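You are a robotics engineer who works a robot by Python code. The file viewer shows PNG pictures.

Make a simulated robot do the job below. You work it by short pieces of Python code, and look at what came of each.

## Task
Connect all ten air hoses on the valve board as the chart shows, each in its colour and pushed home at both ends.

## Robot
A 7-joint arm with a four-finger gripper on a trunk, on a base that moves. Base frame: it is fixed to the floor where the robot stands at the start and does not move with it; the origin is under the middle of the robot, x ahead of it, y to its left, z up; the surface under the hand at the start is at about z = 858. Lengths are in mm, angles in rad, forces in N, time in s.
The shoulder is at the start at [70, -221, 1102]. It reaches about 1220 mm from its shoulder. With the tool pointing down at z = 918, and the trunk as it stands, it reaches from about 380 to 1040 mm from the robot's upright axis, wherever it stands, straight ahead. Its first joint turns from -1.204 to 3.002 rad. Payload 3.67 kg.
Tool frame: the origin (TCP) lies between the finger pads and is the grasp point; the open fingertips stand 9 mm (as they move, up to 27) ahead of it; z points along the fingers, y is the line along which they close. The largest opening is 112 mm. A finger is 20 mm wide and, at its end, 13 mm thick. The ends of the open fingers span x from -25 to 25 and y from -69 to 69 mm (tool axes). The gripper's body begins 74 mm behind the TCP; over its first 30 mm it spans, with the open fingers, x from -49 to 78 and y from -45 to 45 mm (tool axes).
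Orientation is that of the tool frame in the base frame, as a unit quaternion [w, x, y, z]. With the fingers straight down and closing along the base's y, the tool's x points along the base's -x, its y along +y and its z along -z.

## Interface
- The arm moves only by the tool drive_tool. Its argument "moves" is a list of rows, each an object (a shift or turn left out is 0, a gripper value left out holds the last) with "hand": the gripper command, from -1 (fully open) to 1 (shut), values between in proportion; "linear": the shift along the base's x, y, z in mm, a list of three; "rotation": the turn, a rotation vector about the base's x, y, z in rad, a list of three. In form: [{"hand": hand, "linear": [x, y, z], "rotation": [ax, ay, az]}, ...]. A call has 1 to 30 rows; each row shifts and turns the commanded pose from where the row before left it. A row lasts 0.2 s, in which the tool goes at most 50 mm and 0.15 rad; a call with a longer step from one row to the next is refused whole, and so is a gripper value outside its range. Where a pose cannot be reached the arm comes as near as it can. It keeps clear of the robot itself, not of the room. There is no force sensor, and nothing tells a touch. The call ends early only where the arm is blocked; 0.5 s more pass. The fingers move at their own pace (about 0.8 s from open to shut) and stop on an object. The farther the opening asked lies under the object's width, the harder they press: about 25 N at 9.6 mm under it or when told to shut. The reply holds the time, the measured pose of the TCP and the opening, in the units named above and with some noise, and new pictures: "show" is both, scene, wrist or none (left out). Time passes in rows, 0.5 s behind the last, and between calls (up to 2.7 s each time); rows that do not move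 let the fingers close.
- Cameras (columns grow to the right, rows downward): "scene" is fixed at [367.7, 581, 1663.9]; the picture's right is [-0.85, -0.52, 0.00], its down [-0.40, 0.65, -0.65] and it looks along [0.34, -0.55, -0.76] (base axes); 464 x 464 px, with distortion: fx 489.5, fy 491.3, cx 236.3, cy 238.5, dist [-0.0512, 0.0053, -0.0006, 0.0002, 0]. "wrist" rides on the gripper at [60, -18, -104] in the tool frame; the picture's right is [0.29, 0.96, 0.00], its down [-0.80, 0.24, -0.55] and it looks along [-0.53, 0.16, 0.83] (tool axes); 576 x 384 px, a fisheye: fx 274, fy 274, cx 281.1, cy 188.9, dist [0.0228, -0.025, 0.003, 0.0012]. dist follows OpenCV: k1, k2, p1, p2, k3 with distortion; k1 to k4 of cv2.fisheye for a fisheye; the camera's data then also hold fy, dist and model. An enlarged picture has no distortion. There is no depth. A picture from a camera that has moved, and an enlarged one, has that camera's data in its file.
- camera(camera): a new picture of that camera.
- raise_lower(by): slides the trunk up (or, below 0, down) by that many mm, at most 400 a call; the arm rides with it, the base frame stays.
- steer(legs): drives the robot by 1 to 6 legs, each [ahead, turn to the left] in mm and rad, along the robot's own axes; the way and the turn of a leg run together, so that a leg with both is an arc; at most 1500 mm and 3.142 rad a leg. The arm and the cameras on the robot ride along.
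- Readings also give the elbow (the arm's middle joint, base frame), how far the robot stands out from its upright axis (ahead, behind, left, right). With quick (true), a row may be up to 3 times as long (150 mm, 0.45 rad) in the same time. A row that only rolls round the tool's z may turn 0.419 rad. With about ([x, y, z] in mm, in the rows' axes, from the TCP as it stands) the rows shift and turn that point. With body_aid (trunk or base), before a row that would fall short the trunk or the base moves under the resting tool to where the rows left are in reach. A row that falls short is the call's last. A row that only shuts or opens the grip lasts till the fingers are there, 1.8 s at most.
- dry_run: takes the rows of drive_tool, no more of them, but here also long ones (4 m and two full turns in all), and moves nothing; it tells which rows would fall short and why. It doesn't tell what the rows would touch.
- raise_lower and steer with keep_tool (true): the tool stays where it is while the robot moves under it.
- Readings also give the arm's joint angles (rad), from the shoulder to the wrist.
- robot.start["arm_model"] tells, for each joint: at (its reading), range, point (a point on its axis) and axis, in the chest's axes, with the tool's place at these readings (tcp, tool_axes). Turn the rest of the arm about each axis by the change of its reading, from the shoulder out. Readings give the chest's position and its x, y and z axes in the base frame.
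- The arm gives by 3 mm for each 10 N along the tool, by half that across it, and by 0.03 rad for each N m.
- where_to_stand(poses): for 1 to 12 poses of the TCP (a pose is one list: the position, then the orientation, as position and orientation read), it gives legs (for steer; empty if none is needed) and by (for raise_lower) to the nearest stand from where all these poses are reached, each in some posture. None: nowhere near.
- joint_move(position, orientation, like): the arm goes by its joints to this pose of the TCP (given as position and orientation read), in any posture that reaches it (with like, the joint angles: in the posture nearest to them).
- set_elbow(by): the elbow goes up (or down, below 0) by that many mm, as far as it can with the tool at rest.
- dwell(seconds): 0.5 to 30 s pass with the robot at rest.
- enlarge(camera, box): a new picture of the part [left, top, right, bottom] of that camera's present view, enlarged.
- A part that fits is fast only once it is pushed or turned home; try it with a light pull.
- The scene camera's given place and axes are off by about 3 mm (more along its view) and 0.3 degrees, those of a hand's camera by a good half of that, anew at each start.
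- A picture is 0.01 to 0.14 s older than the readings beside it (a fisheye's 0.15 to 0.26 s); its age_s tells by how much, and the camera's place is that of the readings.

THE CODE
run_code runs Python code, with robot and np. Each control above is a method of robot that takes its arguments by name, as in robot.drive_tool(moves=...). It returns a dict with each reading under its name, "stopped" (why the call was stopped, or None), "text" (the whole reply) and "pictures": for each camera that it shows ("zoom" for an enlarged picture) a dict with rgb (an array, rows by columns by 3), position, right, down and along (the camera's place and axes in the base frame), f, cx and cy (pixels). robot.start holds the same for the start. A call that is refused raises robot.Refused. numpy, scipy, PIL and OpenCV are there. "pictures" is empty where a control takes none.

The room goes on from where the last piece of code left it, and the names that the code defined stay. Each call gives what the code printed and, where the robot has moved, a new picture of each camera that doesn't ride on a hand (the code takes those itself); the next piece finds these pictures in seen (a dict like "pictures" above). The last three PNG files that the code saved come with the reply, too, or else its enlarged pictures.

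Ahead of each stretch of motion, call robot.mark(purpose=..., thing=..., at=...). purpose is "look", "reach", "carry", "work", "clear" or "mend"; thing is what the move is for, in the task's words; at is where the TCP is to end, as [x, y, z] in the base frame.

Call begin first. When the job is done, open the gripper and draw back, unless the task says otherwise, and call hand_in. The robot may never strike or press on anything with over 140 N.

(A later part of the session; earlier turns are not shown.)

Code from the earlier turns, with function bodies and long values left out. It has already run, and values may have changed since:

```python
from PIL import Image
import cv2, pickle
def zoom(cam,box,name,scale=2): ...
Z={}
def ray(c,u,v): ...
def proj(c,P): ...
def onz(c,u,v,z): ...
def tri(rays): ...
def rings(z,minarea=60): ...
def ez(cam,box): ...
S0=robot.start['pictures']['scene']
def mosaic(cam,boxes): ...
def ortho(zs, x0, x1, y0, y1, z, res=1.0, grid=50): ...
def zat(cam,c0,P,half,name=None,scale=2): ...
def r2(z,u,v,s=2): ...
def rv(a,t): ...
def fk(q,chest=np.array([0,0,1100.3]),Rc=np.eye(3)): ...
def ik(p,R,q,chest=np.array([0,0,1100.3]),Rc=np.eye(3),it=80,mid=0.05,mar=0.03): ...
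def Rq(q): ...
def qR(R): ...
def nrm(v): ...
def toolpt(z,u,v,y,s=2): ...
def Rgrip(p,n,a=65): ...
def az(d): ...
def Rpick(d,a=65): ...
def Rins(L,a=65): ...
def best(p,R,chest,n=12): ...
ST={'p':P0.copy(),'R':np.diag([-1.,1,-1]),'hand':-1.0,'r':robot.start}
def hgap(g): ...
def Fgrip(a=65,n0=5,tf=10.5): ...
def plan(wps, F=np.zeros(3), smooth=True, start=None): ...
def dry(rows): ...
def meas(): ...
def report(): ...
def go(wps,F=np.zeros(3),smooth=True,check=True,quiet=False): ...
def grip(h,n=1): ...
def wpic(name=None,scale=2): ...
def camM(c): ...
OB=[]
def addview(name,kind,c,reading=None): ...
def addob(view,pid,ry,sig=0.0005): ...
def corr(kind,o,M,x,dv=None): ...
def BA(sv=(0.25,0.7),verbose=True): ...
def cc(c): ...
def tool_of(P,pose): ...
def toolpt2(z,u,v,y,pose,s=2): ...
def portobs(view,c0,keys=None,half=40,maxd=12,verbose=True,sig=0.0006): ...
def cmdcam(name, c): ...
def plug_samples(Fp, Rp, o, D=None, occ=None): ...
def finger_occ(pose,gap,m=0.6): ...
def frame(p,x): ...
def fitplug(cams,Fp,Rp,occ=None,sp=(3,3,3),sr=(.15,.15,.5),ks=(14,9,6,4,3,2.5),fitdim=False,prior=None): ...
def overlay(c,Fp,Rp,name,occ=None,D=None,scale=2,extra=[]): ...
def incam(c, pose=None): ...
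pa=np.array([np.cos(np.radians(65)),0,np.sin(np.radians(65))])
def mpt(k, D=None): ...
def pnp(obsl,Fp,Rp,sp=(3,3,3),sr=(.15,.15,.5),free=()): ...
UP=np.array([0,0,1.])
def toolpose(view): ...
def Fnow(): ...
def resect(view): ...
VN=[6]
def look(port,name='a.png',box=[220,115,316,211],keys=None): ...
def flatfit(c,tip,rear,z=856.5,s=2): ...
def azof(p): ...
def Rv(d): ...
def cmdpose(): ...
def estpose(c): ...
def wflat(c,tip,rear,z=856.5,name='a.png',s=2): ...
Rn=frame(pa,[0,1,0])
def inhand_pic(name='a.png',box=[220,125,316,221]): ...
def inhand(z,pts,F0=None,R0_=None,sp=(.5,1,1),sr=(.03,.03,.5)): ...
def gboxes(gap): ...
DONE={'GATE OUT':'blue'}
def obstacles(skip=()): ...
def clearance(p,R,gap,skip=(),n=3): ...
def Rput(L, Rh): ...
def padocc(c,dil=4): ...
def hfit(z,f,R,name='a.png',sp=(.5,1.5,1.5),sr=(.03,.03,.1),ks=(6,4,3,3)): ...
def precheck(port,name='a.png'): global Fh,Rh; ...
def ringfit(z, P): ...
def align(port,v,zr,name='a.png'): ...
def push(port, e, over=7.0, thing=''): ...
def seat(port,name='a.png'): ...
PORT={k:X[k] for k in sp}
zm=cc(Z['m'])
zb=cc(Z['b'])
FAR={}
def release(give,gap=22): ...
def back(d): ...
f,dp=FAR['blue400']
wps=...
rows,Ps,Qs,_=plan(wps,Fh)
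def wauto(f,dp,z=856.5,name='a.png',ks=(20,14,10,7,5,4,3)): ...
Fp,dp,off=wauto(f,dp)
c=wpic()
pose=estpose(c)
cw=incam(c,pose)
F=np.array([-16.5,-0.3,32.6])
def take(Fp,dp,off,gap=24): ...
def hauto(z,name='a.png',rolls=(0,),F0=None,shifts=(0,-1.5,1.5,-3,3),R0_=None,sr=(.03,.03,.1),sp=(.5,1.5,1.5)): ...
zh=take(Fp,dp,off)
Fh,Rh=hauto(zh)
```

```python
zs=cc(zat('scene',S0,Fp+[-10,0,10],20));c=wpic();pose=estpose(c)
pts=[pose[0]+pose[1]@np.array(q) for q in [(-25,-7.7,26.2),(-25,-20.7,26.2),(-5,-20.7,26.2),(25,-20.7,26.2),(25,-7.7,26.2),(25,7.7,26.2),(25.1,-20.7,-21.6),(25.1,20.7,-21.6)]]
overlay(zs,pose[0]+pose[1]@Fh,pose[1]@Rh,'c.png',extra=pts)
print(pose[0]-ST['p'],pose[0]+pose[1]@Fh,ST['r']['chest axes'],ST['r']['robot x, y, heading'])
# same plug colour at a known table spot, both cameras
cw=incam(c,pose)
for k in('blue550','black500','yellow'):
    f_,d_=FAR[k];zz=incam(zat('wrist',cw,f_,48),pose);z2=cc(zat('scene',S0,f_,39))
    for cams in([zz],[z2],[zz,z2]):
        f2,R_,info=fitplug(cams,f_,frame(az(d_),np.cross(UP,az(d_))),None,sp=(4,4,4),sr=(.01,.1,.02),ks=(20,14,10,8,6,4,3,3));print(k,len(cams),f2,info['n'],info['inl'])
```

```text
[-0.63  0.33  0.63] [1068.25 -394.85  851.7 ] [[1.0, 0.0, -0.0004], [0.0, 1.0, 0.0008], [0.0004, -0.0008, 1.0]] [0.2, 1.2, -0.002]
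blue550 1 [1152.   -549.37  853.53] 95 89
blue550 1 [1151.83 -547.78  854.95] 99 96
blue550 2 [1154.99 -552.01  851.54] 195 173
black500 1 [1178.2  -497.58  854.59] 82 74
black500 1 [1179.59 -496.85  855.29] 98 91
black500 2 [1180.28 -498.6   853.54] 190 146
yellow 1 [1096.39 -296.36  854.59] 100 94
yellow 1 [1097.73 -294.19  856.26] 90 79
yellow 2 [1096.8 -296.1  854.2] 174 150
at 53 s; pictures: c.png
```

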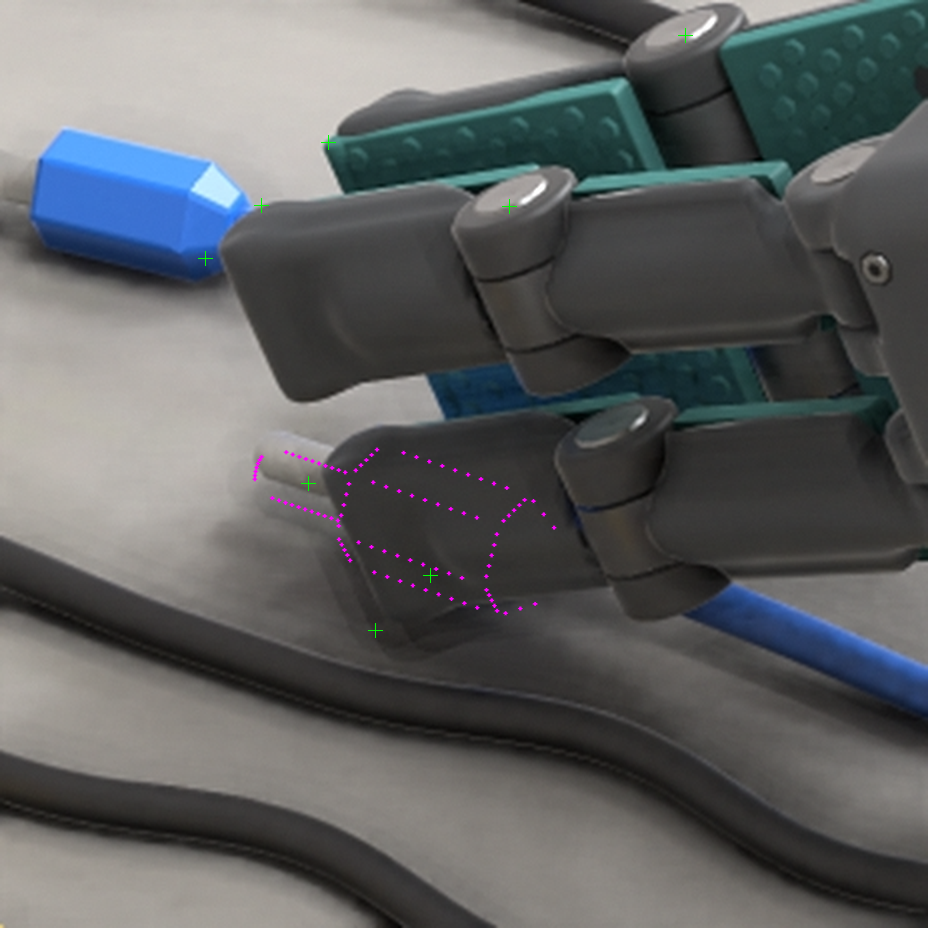

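```python
Fh=np.array([-17.3,0.0,36.0]);Rh=frame(pa,Rh[:,0])
for L in(30,45,55):
    R=Rput(L,Rh);print(L,clearance(PORT['LIFT OUT']-R@Fh,R,22,['LIFT OUT']))
R=Rput(45,Rh);P=PORT['LIFT OUT'];f=Fnow()
robot.mark(purpose='carry',thing='blue hose to LIFT OUT',at=(P-R@Fh).tolist())
wps=[(f+[-8,0,50],Rpick(dp,60),None,30),([930,-385,1100],Rins(3,100)),([760,-330,1190],Rins(0,70)),([600,-100,1180],Rput(10,Rh))]
rows,*_=plan(wps,Fh);print(len(rows),dry(rows))
rows,*_=plan(wps+[([610,100,1100],Rput(35,Rh)),(P+[0,0,70],R),(P+UP*-8,None)],Fh);print(len(rows),dry(rows))
```

```text
30 [(('knuckle', '3A plug'), 29.4), (('prox', '3A plug'), 30.2), (('tip', '3A plug'), 32.1)]
45 [(('prox', '3A plug'), 25.5), (('knuckle', '3A plug'), 27.4), (('tip', 'SLIDE OUT'), 31.9)]
55 [(('tip', 'SLIDE OUT'), 25.7), (('knuckle', 'SLIDE OUT'), 28.1), (('prox', '3A plug'), 31.0)]
23 every row is in reach
35 every row is in reach
at 53 s; pictures: scene
```

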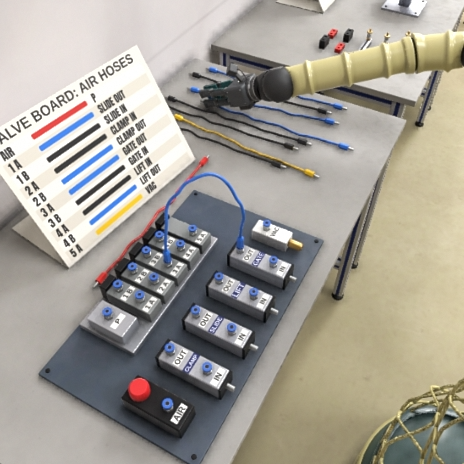

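```python
go(wps,Fh)
Z['c']=zoom('scene',[200,60,464,324],'c.png')
zh=incam(ez('wrist',[220,125,316,221]));f2,R2=hauto(zh,F0=Fh)
```

```text
23 rows
t 59.0 pos [ 631.3  -94.1 1206. ] err [0.88 0.54 0.68] rot err mrad [-1.96 -3.52  0.3 ] gap 15.4 q [ 2.37  0.51  1.06  1.65 -0.6  -1.8  -2.37] chest [-0.9, 1.1, 1106.2] stop None
edge Fh [-16.03  -0.28  34.28] a 63.8 side -0.2 71 58 [0.05 0.29 0.22]
at 60 s; pictures: scene, c.png, a.png
```

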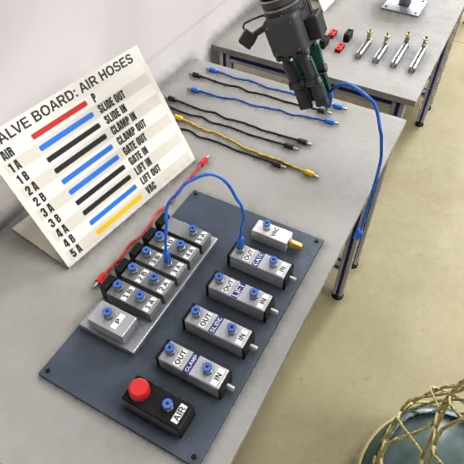

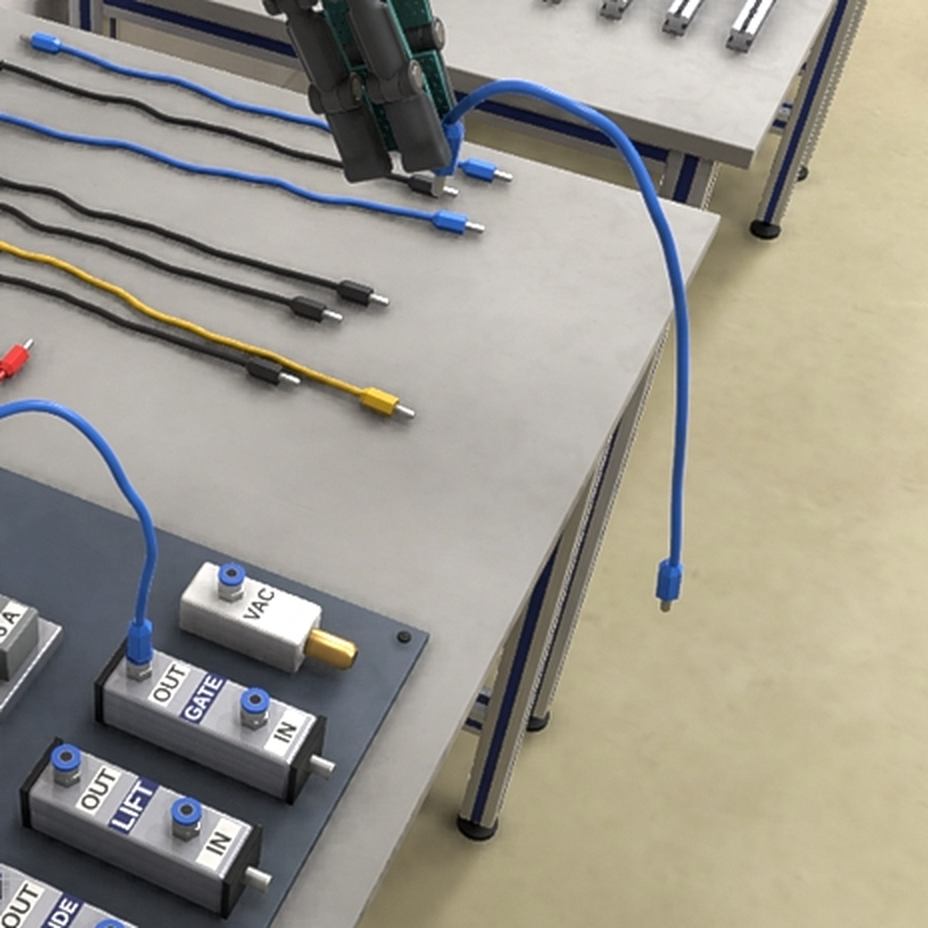

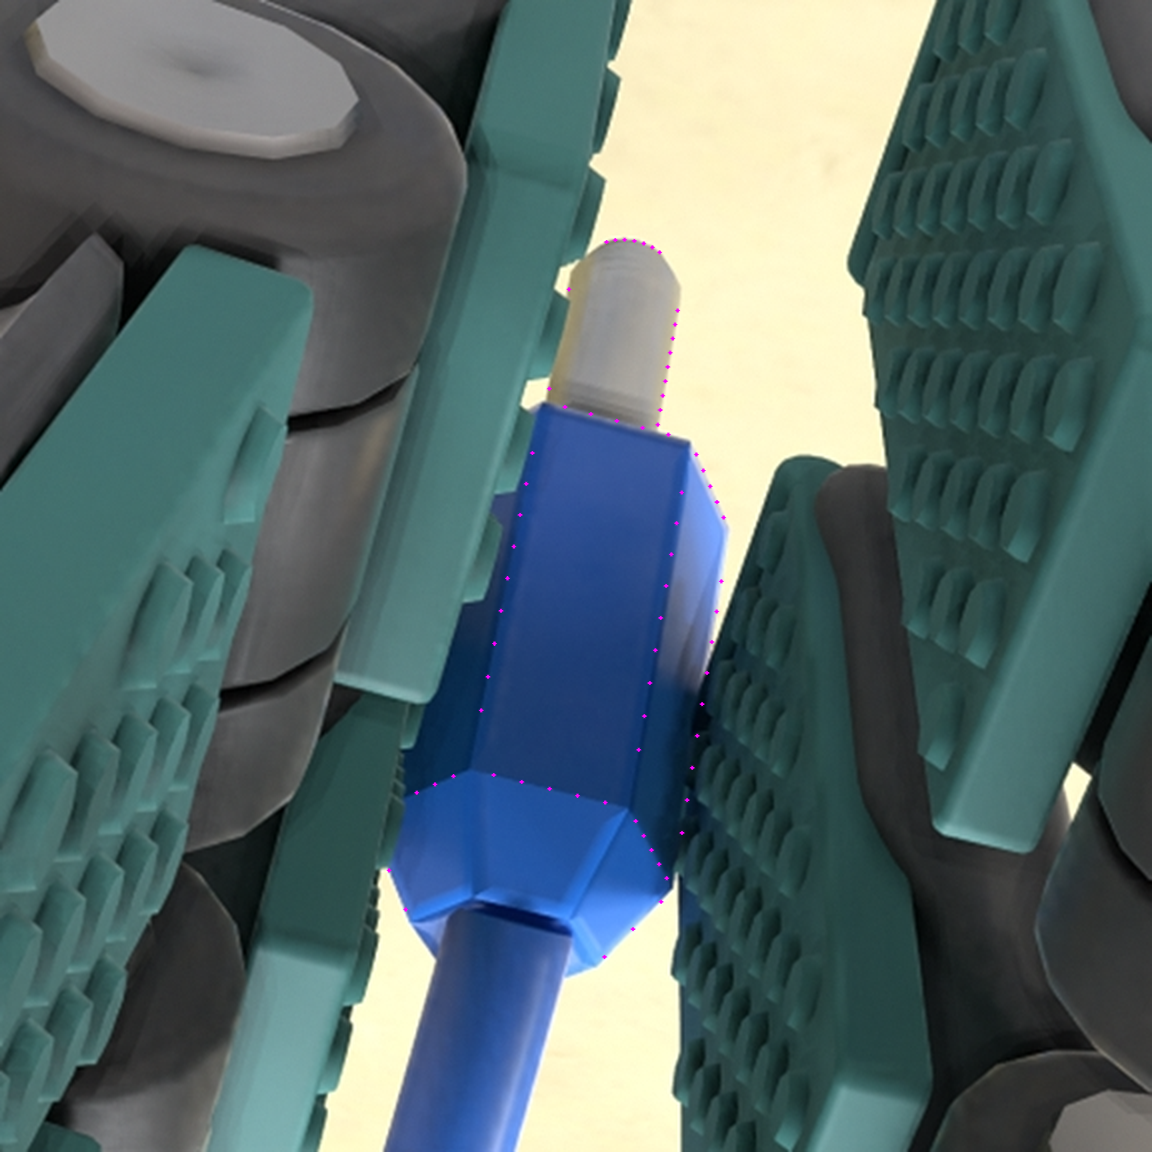

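```python
def both(Fh,Rh,pose=None,name='c.png',half=20,zh=None):
    c=wpic();pose=pose or estpose(c)
    zw=incam(ez('wrist',[220,120,316,216]),pose);Fw=pose[0]+pose[1]@Fh;Rw=pose[1]@Rh
    zs=cc(zat('scene',S0,Fw+Rw[:,2]*0,half));o1=padocc(zw);o2=finger_occ(pose,ST['r']['finger_gap'],0.8)
    # slide along the wrist camera's ray and score in the scene picture
    d=nrm(Fw-zw['position']);im=cv2.GaussianBlur(np.sqrt(zs['rgb'].astype(np.float32)+4)*16,(0,0),0.9)
    ss=np.arange(-6,6.01,.2);sc=[]
    for s_ in ss:
        P,T,K,keep=plug_samples(Fw+d*s_,Rw,zs['position'],None,o2);P,T,K=P[keep],T[keep],K[keep]
        if len(P)<4: sc.append(0);continue
        uv=proj(zs,P);t=proj(zs,P+T*.1)-uv;t/=np.linalg.norm(t,axis=1)[:,None];n=np.c_[-t[:,1],t[:,0]]
        g=lambda q:cv2.remap(im,q[None,:,0].astype(np.float32),q[None,:,1].astype(np.float32),cv2.INTER_CUBIC)[0]
        sc.append(np.minimum(np.linalg.norm(g(uv+n*.8)-g(uv-n*.8),axis=1),25).mean())
    s_=ss[np.argmax(sc)];Fw2=Fw+d*s_
    pts=[pose[0]+pose[1]@np.array(q) for q in [(-25.1,sg*(ST['r']['finger_gap']/2+13),-21.6) for sg in(1,-1)]+[(25.1,sg*(ST['r']['finger_gap']/2+13),-21.6) for sg in(1,-1)]]
    overlay(zs,Fw2,Rw,name,o2,extra=pts);print('depth shift',round(s_,1),'score',np.round(sc[::3]),'n',len(P));return pose[1].T@(Fw2-pose[0])
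Fb=both(f2,R2);print(Fb)
```

```text
depth shift -0.2 score [ 5.  5.  4.  3.  4.  4.  5.  5. 10. 12. 19.  7.  6.  3.  3.  3.  3.  5.  3.  4.  4.] n 87
[-15.93  -0.3   34.1 ]
at 63 s; pictures: c.png
```

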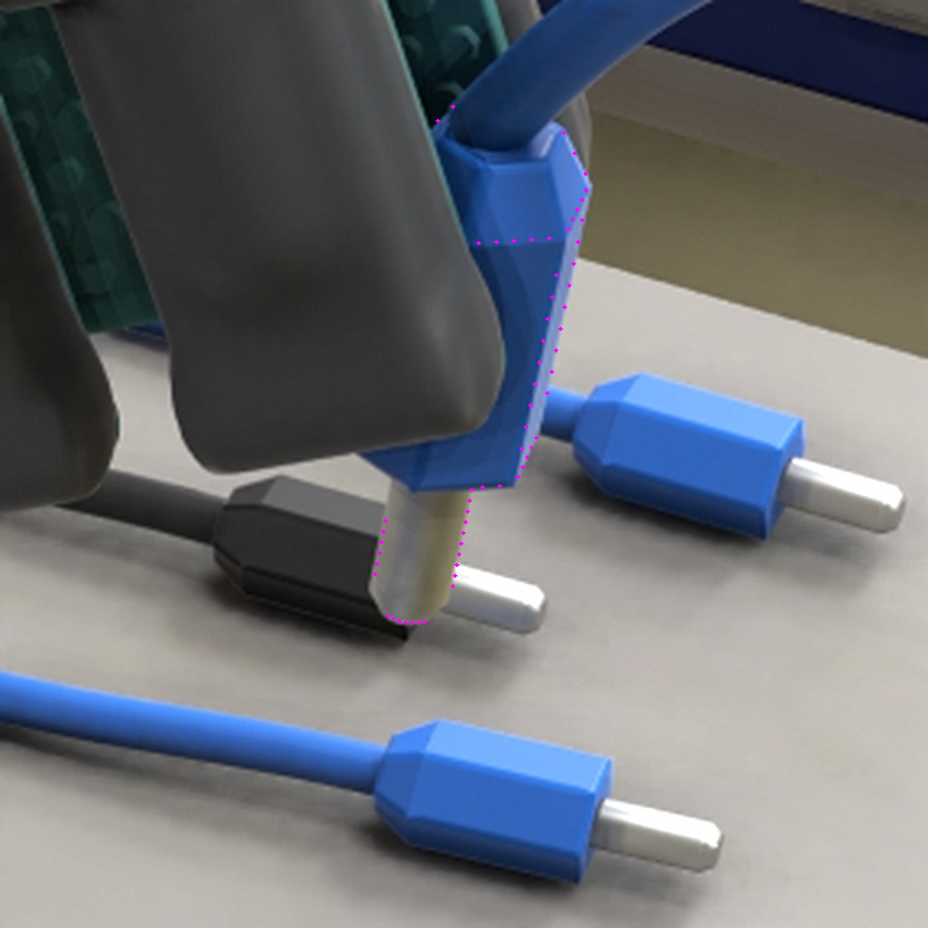

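```python
Fh,Rh=Fb,frame([np.cos(np.radians(64.3)),0,np.sin(np.radians(64.3))],R2[:,0])
R=Rput(45,Rh);P=PORT['LIFT OUT']
go([([570,90,1085],Rput(18,Rh)),([595,122,1005],Rput(35,Rh)),(P+[-8,0,48],R,None,35),(P+UP*23,None,None,15)],Fh)
def pre(port,scene=True):
    global Fh,Rh
    VN[0]+=1;v='V%d'%VN[0];c=wpic();addview(v,'w',c,meas());portobs(v,c,keys=[k for k in PORT if k!=port and k not in DONE],half=48,verbose=False)
    print(v,[o[1] for o in OB if o[0]==v])
    p,R=resect(v);zr=ez('wrist',[220,108,316,204]);z=incam(zr)
    f,R_=hfit(z,Fh,Rh,None);o=z['position'];d=nrm(f-o);print('wrist depth vs prior',round(float((f-Fh)@d),1))
    Fh=o+d*((Fh-o)@d);Rh=frame(Rh[:,2],R_[:,0])
    e,pose=align(port,v,zr);print('off cmd',pose[0]-ST['p'])
    Fs=both(Fh,Rh,pose) if scene else Fh
    e2=e+pose[1]@(Fs-Fh);print('tip-port by scene',e2);return e,e2,Fs
e,e2,Fs=pre('LIFT OUT')
Z['c']=zoom('scene',[140,150,400,410],'b.png')
```

```text
15 rows
t 69.2 pos [700.1 151.8 958.8] err [ 0.11  1.02 -0.32] rot err mrad [0.35 5.84 1.29] gap 15.4 q [ 1.99 -0.01  1.08  1.35 -0.86 -1.66 -2.8 ] chest [-0.9, 1.3, 1106.1] stop None
V15 ['3B', '4B', '4A', '5A', 'SLIDE OUT', 'SLIDE IN', 'CLAMP IN']
edge Fh [-15.75  -0.23  33.76] a 63.7 side -0.1 72 52 [0.05 0.32 0.25]
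wrist depth vs prior -0.4
ring [0.23 0.49] 35 [ 0.16 -0.24]
tip-port [ 0.42 -0.42  7.32]
off cmd [ 0.51 -0.33 -1.09]
depth shift 1.4 score [ 7.  5.  6.  4.  4.  4.  5.  3.  5.  6.  6.  9. 19. 13.  5.  3.  3.  3.  2.  3.  3.] n 32
tip-port by scene [-0.29 -1.31  6.5 ]
at 71 s; pictures: scene, a.png, c.png, b.png
```

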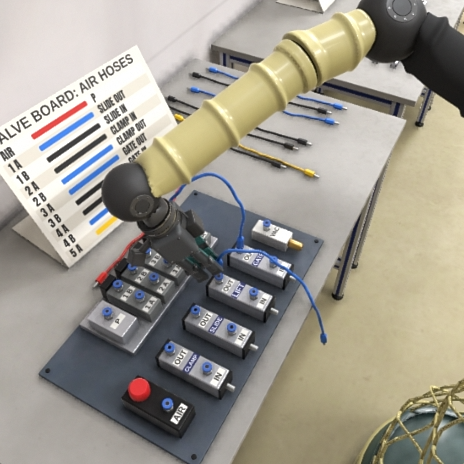

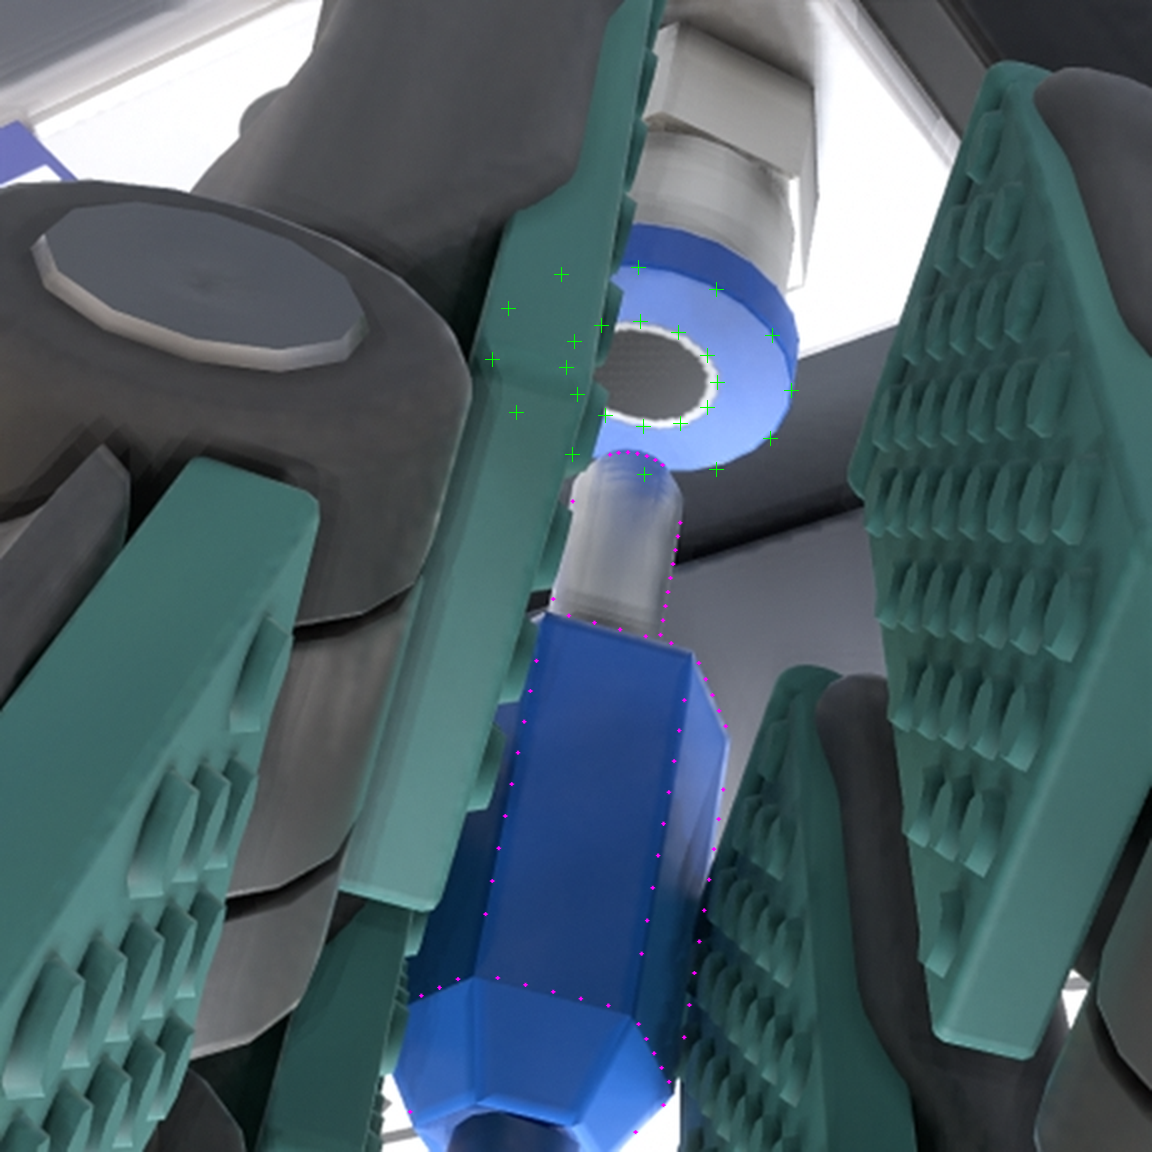

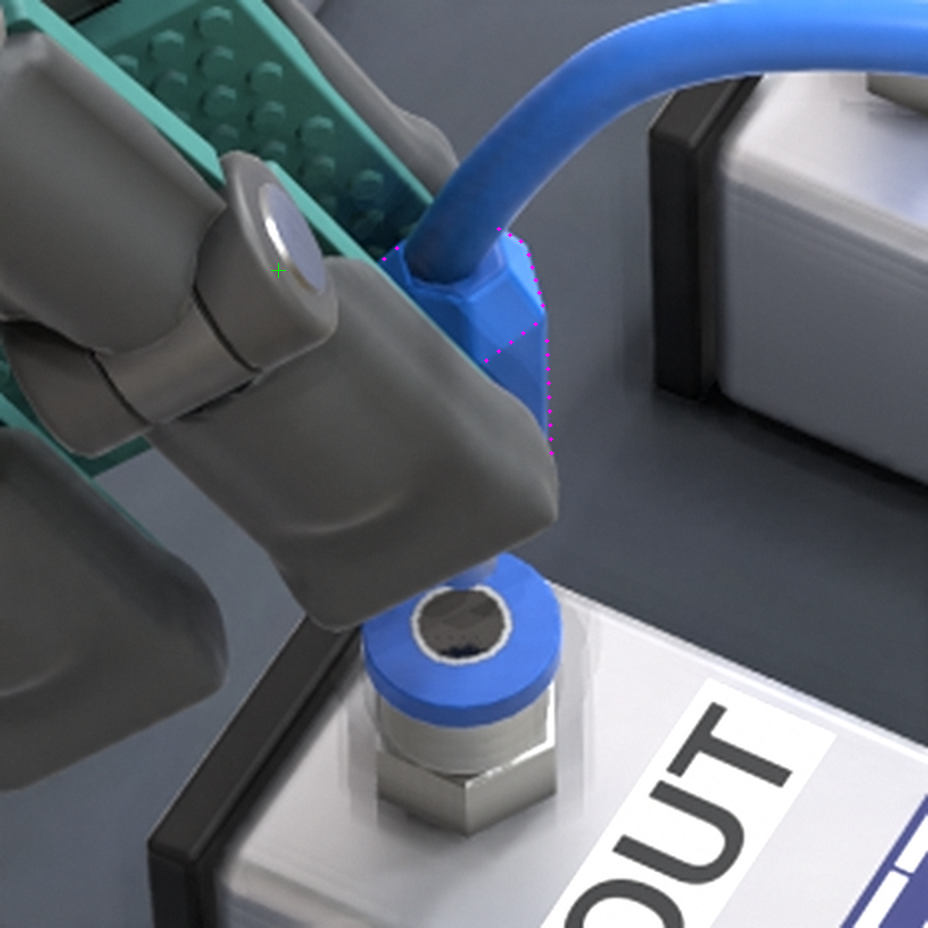

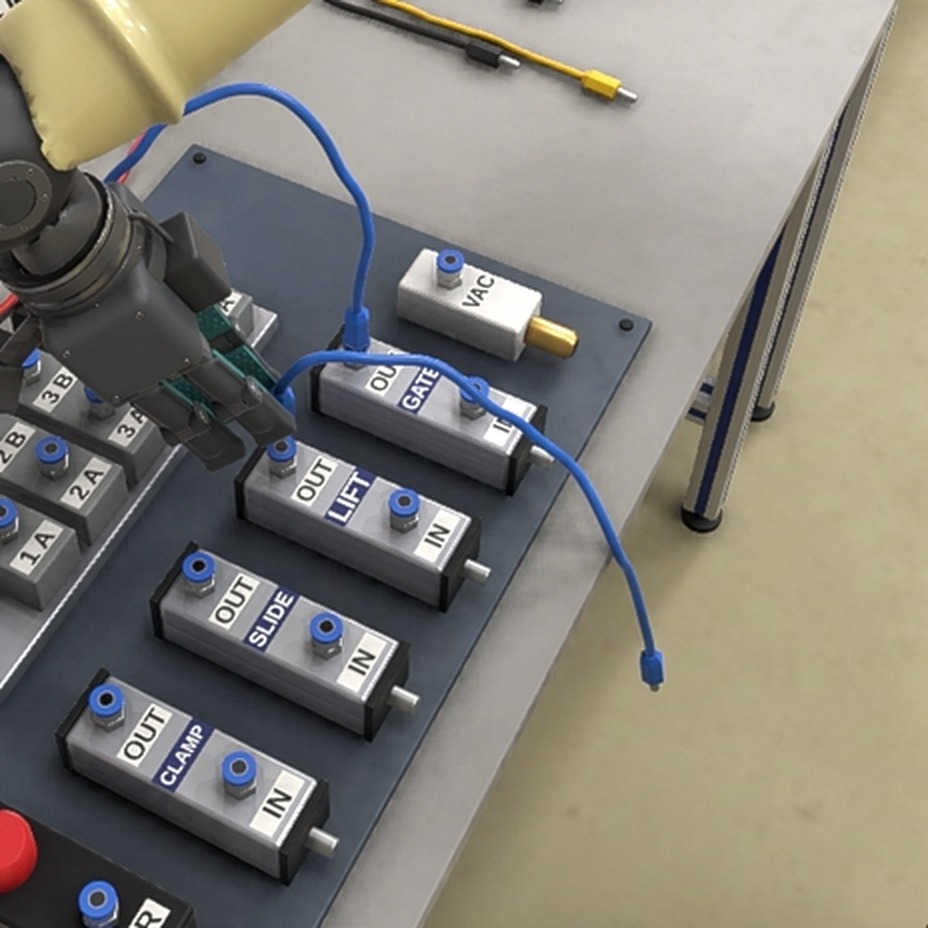

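```python
def push(port,e,over=7.5):
    f=Fnow();c=np.array([-e[0],-e[1],0]);d=e[2]+14.7+over
    robot.mark(purpose='work',thing='push hose home in '+port,at=(ST['p']+c-UP*d).tolist())
    go([(f+c-UP*(e[2]-4),None,None,3),(f+c-UP*d,None,None,5),(f+c-UP*(d+.01),None,None,1)],Fh)
def seat(port,name='a.png'):
    VN[0]+=1;v='V%d'%VN[0];c=wpic();addview(v,'w',c,meas());portobs(v,c,keys=[k for k in PORT if k!=port and k not in DONE],half=48,verbose=False)
    p,R=resect(v);z=incam(ez('wrist',[220,108,316,204]));f,R_=hfit(z,Fh,Rh,None,ks=(14,10,7,5,4,3))
    Image.fromarray(z['rgb']).resize((1152,1152),Image.LANCZOS).save(name)
    Pt=R.T@(PORT[port]-p);d=nrm(f-z['position']);ax=R.T@UP
    s_=np.linalg.lstsq(np.c_[d,-ax],Pt-f,rcond=None)[0]
    print('give',p-ST['p'],'port in tool',Pt,'gap by ray %.2f'%s_[1],'Fh',Fh,'true',f+d*s_[0]);return p-ST['p']
Fh=.8*Fs+.2*Fh
push('LIFT OUT',.8*e2+.2*e);give=seat('LIFT OUT')
Z['f']=zat('scene',S0,[480,110,740],39,'c.png')
```

```text
10 rows
t 72.9 pos [701.  152.5 936.9] err [0.87 0.59 6.66] rot err mrad [-9.26  8.67  3.17] gap 15.4 q [ 1.96 -0.02  1.07  1.34 -0.88 -1.64 -2.8 ] chest [-1.3, -1.5, 1105.9] stop None
edge Fh [-15.99  -0.27  33.5 ] a 65.5 side -0.1 67 48 [0.06 0.32 0.26]
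give [0.84 0.04 5.63] port in tool [-16.91  -0.21  34.8 ] gap by ray -0.22 Fh [-16.46  -0.09  35.08] true [-16.8   -0.11  34.99]
at 73 s; pictures: scene, a.png, c.png
```

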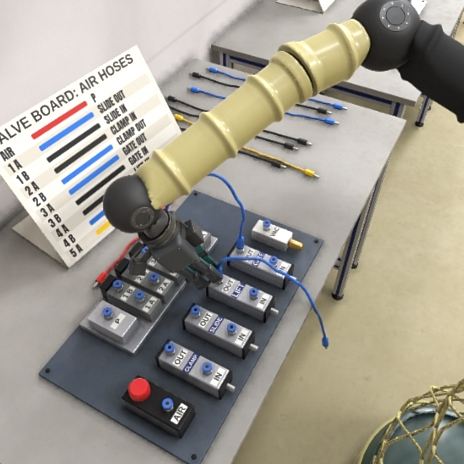

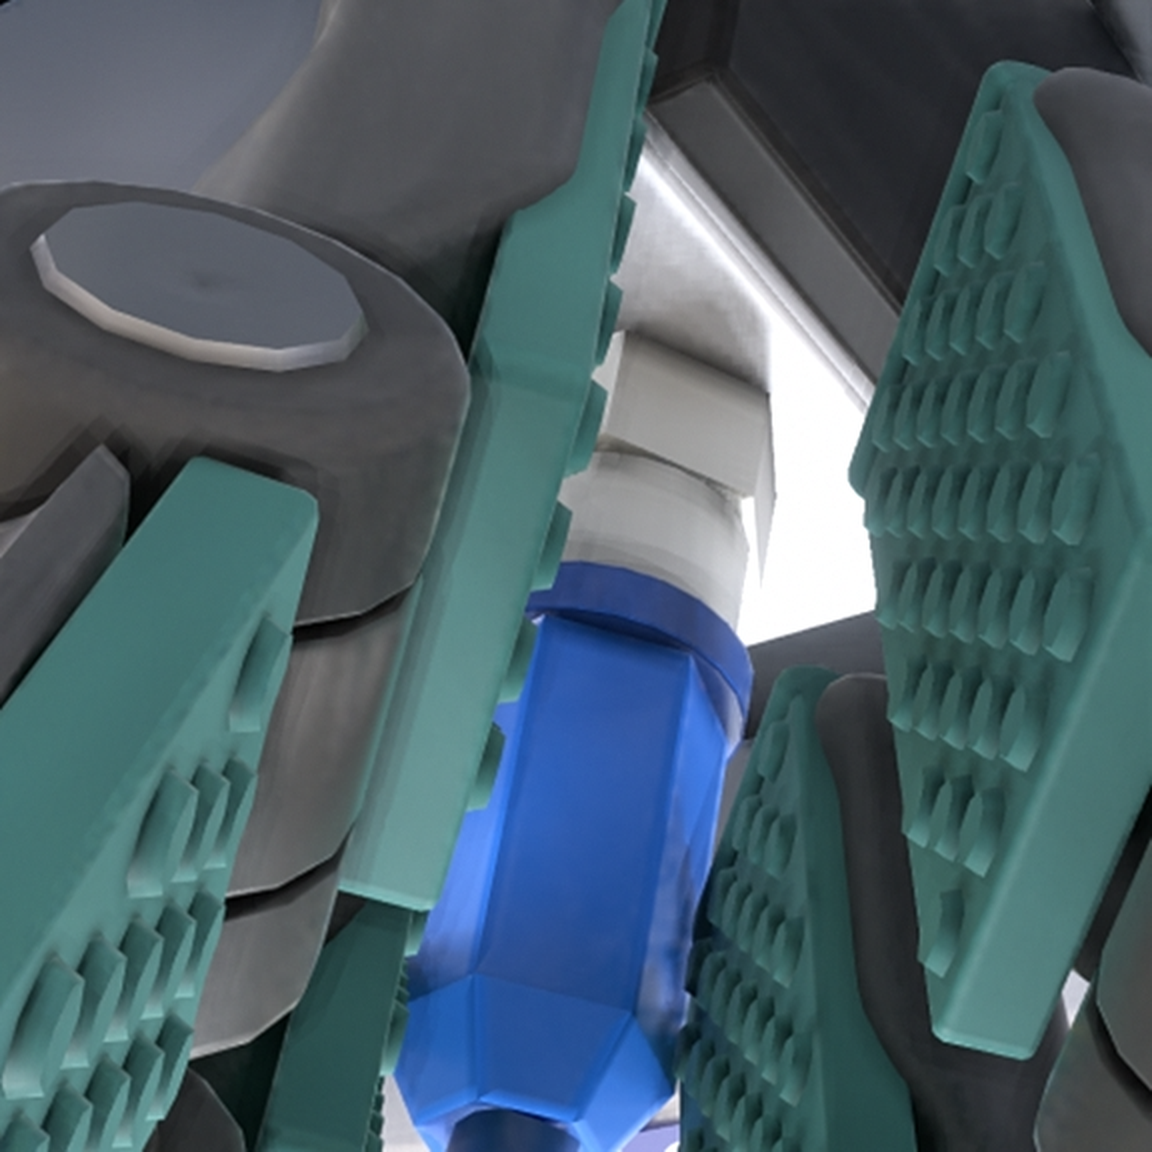

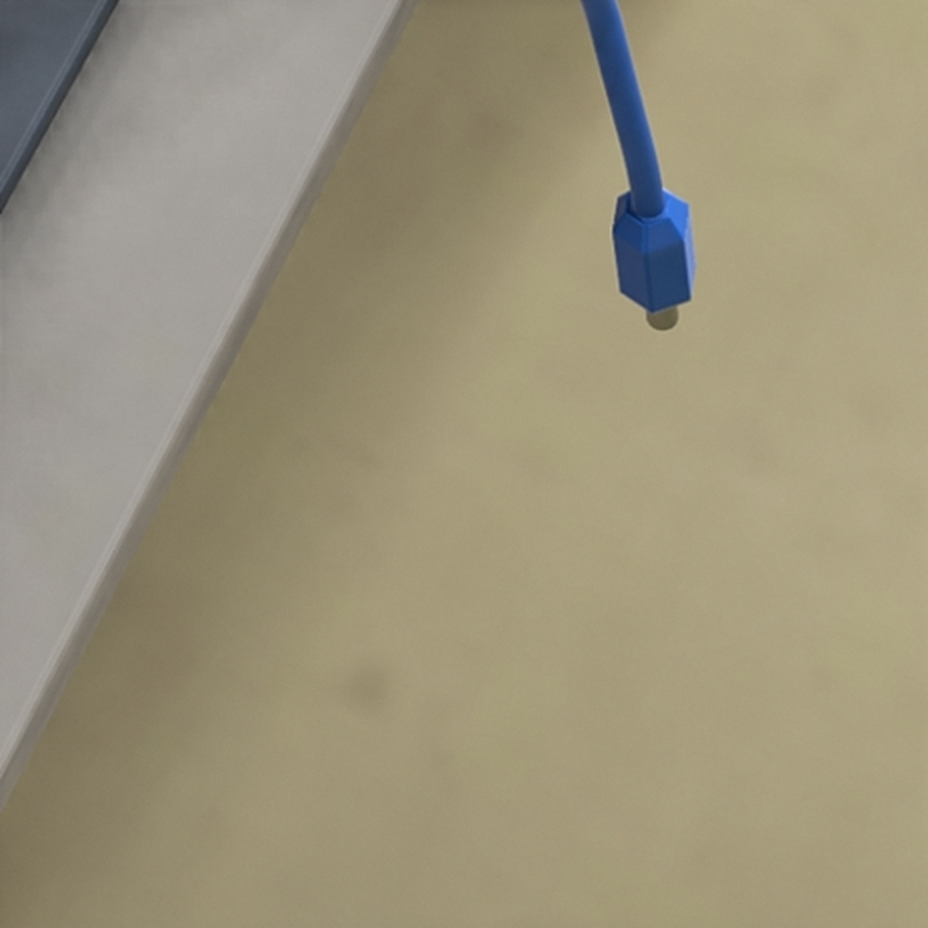

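```python
DONE['LIFT OUT']='blue'
zf=cc(Z['f'])
def hangfit(cams,f,p0,sp=(15,15,15),sr=(.3,.3,.5),occ=None,rolls=(0,15,30,45),ks=(10,8,6,5,4,3,3)):
    b=None
    for ro in rolls:
        f2,R_,info=fitplug(cams,np.array(f,float),frame(p0,[0,1,0.])@rv([0,0,1],np.radians(ro)),occ,sp=sp,sr=sr,ks=ks)
        if b is None or info['inl']>b[2]['inl']: b=(f2,R_,info)
    print('F',b[0],'axis',b[1][:,2],b[2]['n'],b[2]['inl'],b[2]['sd'][:3]);return b[0],b[1]
o,d=r2(zf,659,285)
for zz in(800,780,760,740):
    q=o+d*(zz-o[2])/d[2];dist=np.linalg.norm(q-o);print(q,'width px',14.8/((q-o)@zf['along'])*zf['f']*2)
q=o+d*(770-o[2])/d[2]
fh_,Rh_=hangfit([zf],q,nrm([-.25,0,-1]));overlay(zf,fh_,Rh_,'a.png');
```

```text
[456.99  93.96 800.  ] width px 89.03650290977991
[459.1   82.71 780.  ] width px 87.01813680246632
[461.2   71.47 760.  ] width px 85.08925084678279
[463.31  60.22 740.  ] width px 83.24402370090898
F [466.76  45.34 715.64] axis [-0.19 -0.07 -0.98] 91 88 [1.73 3.17 5.2 ]
at 73 s; pictures: a.png
```

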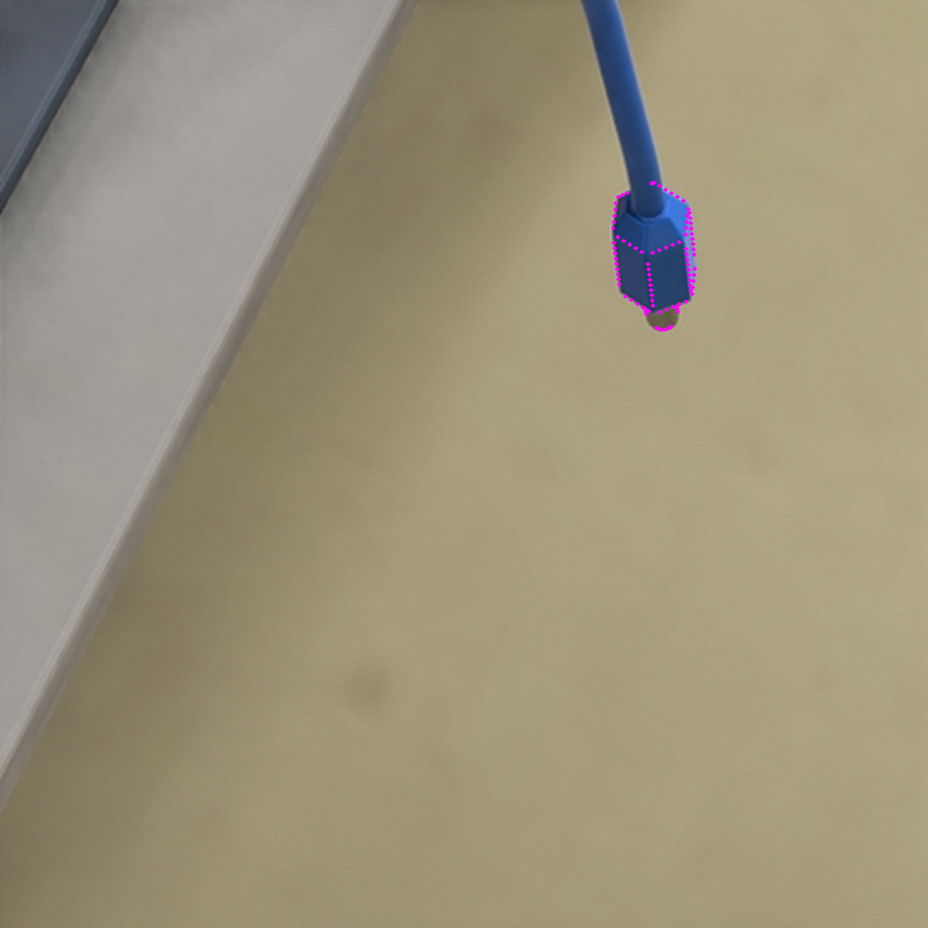

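```python
def hexleans(Rp):
    # leans for which the pads meet the hexagon's edges (v) or flats (f)
    out=[]
    for k in range(12):
        m=Rp@np.array([np.cos(k*np.pi/6),np.sin(k*np.pi/6),0]);e=np.cross(m,Rp[:,2]);out.append((round(azof(e)%360),'vf'[k%2]))
    return sorted(out)
print(hexleans(Rh_))
def Rhang(p,L,a=65): return Rgrip(p,-az(L),a)
FH=np.array([-14.3,-0.3,33.0])
Lh=min([l for l,k in hexleans(Rh_) if k=='v'],key=lambda l:abs(l-200));print(Lh)
Rg=Rhang(Rh_[:,2],Lh);prep=fh_+az(Lh)*40+UP*25
robot.mark(purpose='clear',thing='blue hose at LIFT OUT',at=(ST['p']-ST['R'][:,2]*50).tolist())
release(6.5,23)
robot.mark(purpose='reach',thing='hanging end of the blue hose',at=(fh_-Rg@FH).tolist())
wps=[(back(40),None,None,25),([665,175,1030],Rins(20,80),hgap(30)),([540,130,1040],Rins(-55,90)),([425,60,940],Rins(-125,85),hgap(40)),(prep,Rg,None,40)]
rows,*_=plan(wps,Fh);print(len(rows),dry(rows))
```

```text
[(20, 'v'), (50, 'f'), (80, 'v'), (110, 'f'), (139, 'v'), (169, 'f'), (200, 'v'), (230, 'f'), (260, 'v'), (290, 'f'), (319, 'v'), (349, 'f')]
200
t 73.9 pos [701.2 152.4 936.7] err [1.07 0.49 1.46] rot err mrad [-1.35  0.92  4.25] gap 22.9 q [ 1.96 -0.01  1.07  1.35 -0.89 -1.63 -2.79] chest [0.1, 0.6, 1106.0] stop None
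33 every row is in reach
at 74 s; pictures: scene
```

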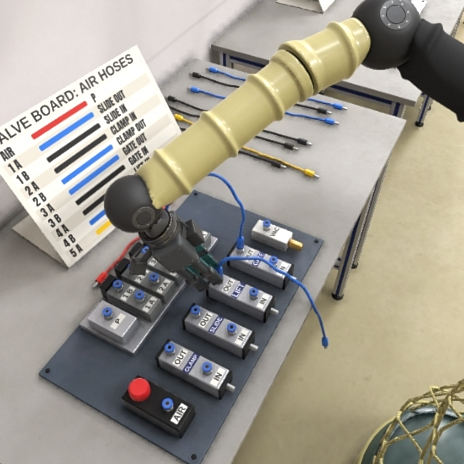

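```python
go(wps,Fh)
c=wpic('b.png');pose=estpose(c);cw=incam(c,pose)
zw=incam(zat('wrist',cw,fh_,60),pose);overlay(zw,fh_,Rh_,'a.png')
zs=cc(zat('scene',S0,fh_,39));overlay(zs,fh_,Rh_,'c.png');
```

```text
33 rows
t 83.5 pos [407.3  23.2 772.3] err [ 0.9  -0.23  1.41] rot err mrad [-1.31 -2.37 -2.98] gap 39.6 q [ 2.14  0.09  0.76  2.5  -2.11 -0.79  2.15] chest [0.1, 0.5, 1105.8] stop None
at 83 s; pictures: scene, b.png, a.png, c.png
```

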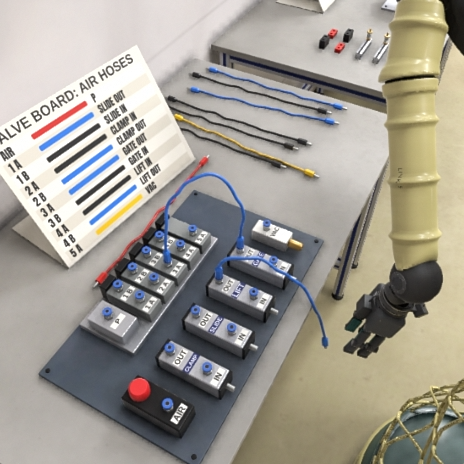

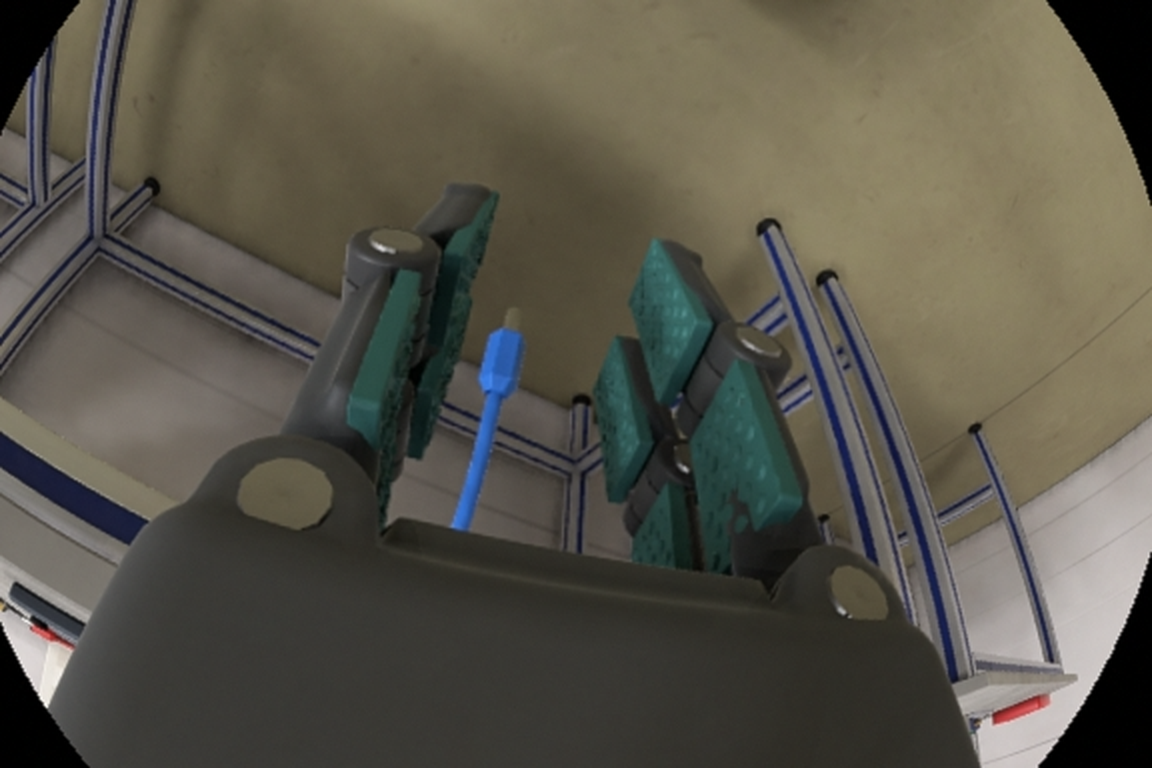

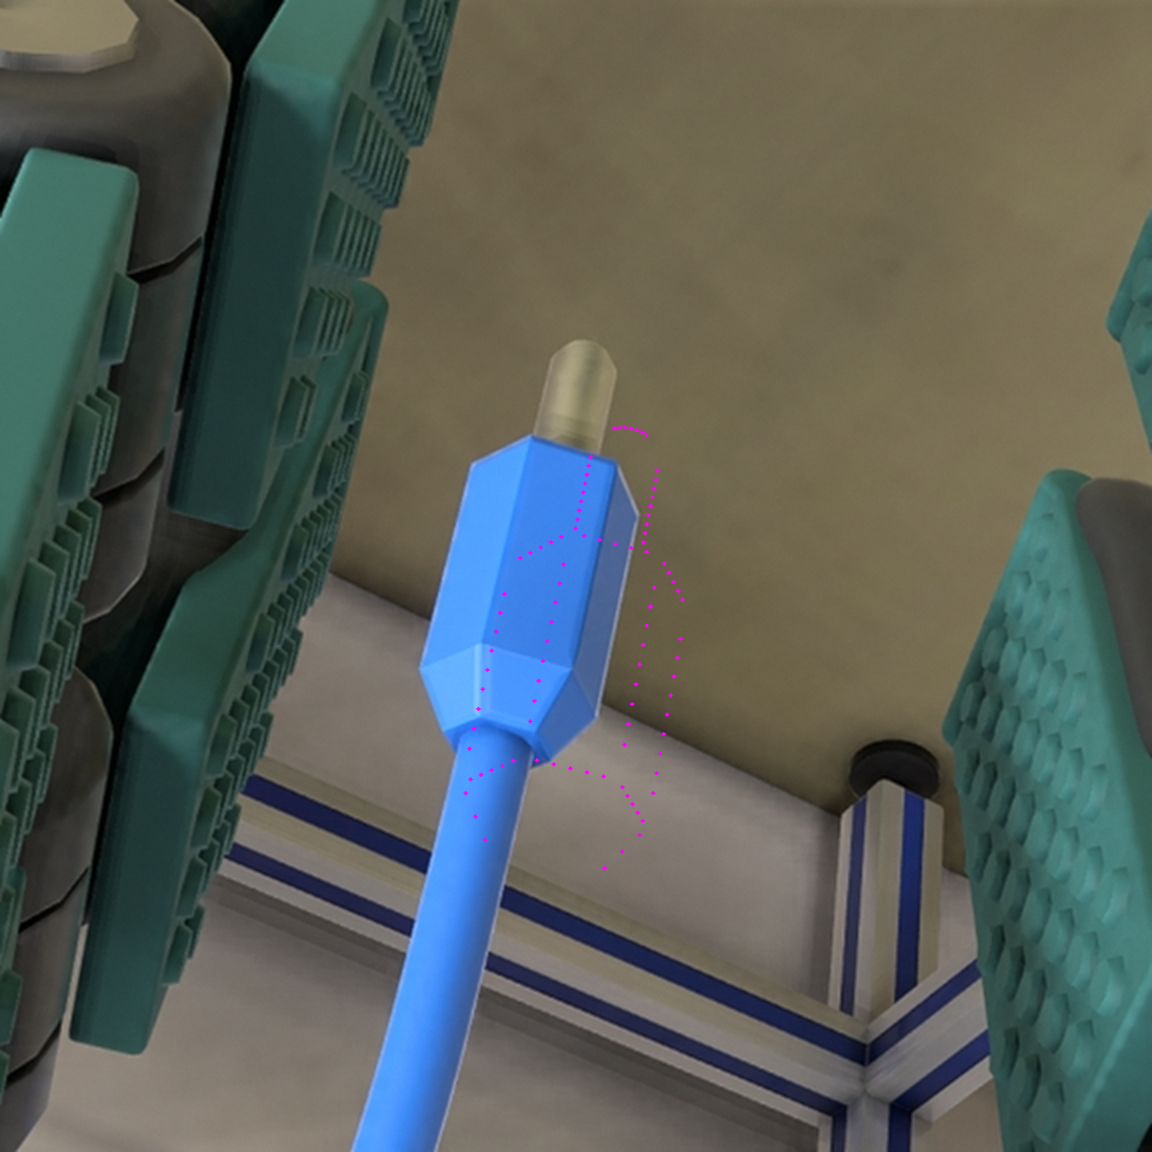

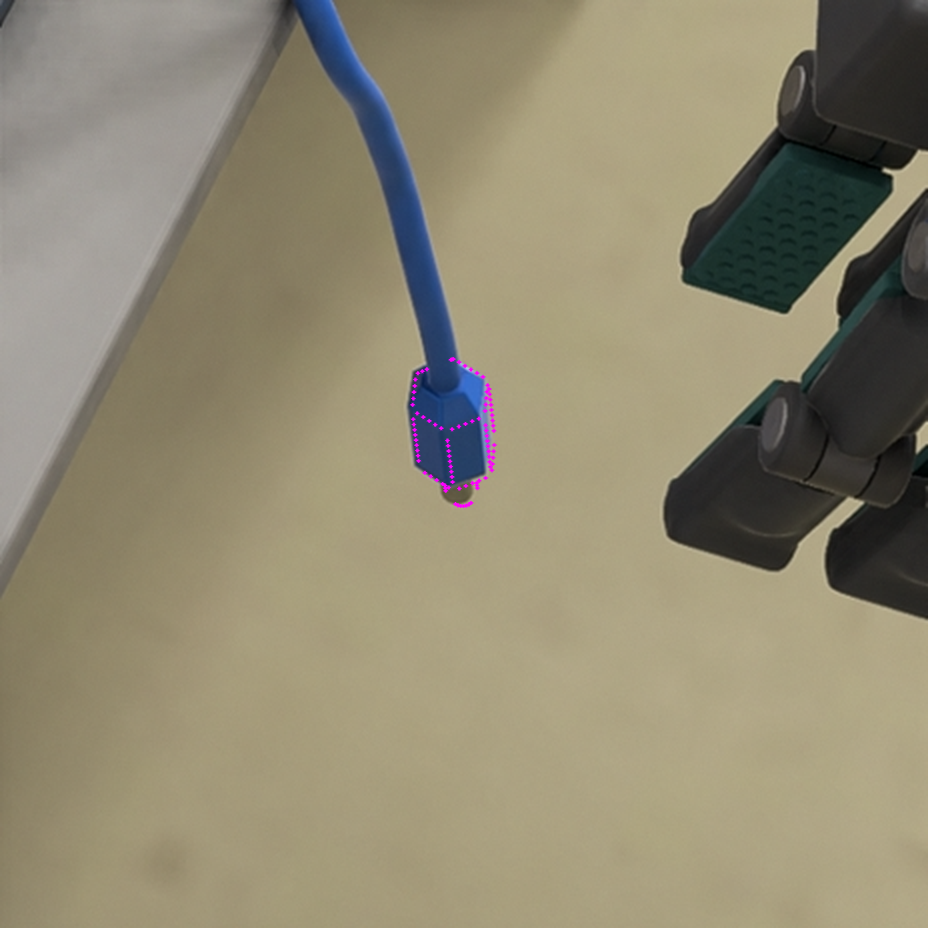

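```python
def hang2(f,Rp,rng_=np.arange(-30,31,5),names=('a.png','c.png')):
    c=wpic();pose=estpose(c);cw=incam(c,pose)
    zs=cc(zat('scene',S0,f,30));f,Rp,info=fitplug([zs],f,Rp,None,sp=(6,6,6),sr=(.2,.2,.3),ks=(14,10,8,6,4,3))
    d=nrm(f-zs['position']);zw=incam(zat('wrist',cw,f,60),pose);occ=padocc(zw);b=None
    for s_ in rng_:
        f2,R_,info=fitplug([zw],f+d*s_,Rp,occ,sp=(3,3,3),sr=(.1,.1,.2),ks=(20,14,10,7,5,3))
        if b is None or info['inl']>b[2]['inl']: b=(f2,R_,info)
    q,e=tri([(zs['position'],d),(zw['position'],nrm(b[0]-zw['position']))])
    # keep the wrist ray exact, depth from the scene ray
    dw=nrm(b[0]-zw['position']);q=zw['position']+dw*((q-zw['position'])@dw)
    zs2=dict(zs);zs2['position']=zs['position']+(q-zs['position'])-d*((q-zs['position'])@d)
    f2,R_,info=fitplug([zw,zs2],q,b[1],None,sp=(3,3,3),sr=(.1,.1,.2),ks=(7,5,4,3,3))
    print('F',f2,'axis',R_[:,2],'ray miss',np.round(e,2),'wrist only depth diff',round(float((b[0]-q)@dw),1),info['n'],info['inl'],hexleans(R_))
    overlay(zw,f2,R_,names[0]);overlay(zs2,f2,R_,names[1]);return f2,R_,pose[0]-ST['p']
fh_,Rh_,off=hang2(fh_,Rh_)
```

```text
F [468.28  40.47 705.98] axis [-0.18 -0.06 -0.98] ray miss [0.26 0.26] wrist only depth diff -1.0 187 168 [(17, 'v'), (47, 'f'), (77, 'v'), (107, 'f'), (136, 'v'), (166, 'f'), (197, 'v'), (227, 'f'), (257, 'v'), (287, 'f'), (316, 'v'), (346, 'f')]
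at 83 s; pictures: a.png, c.png
```

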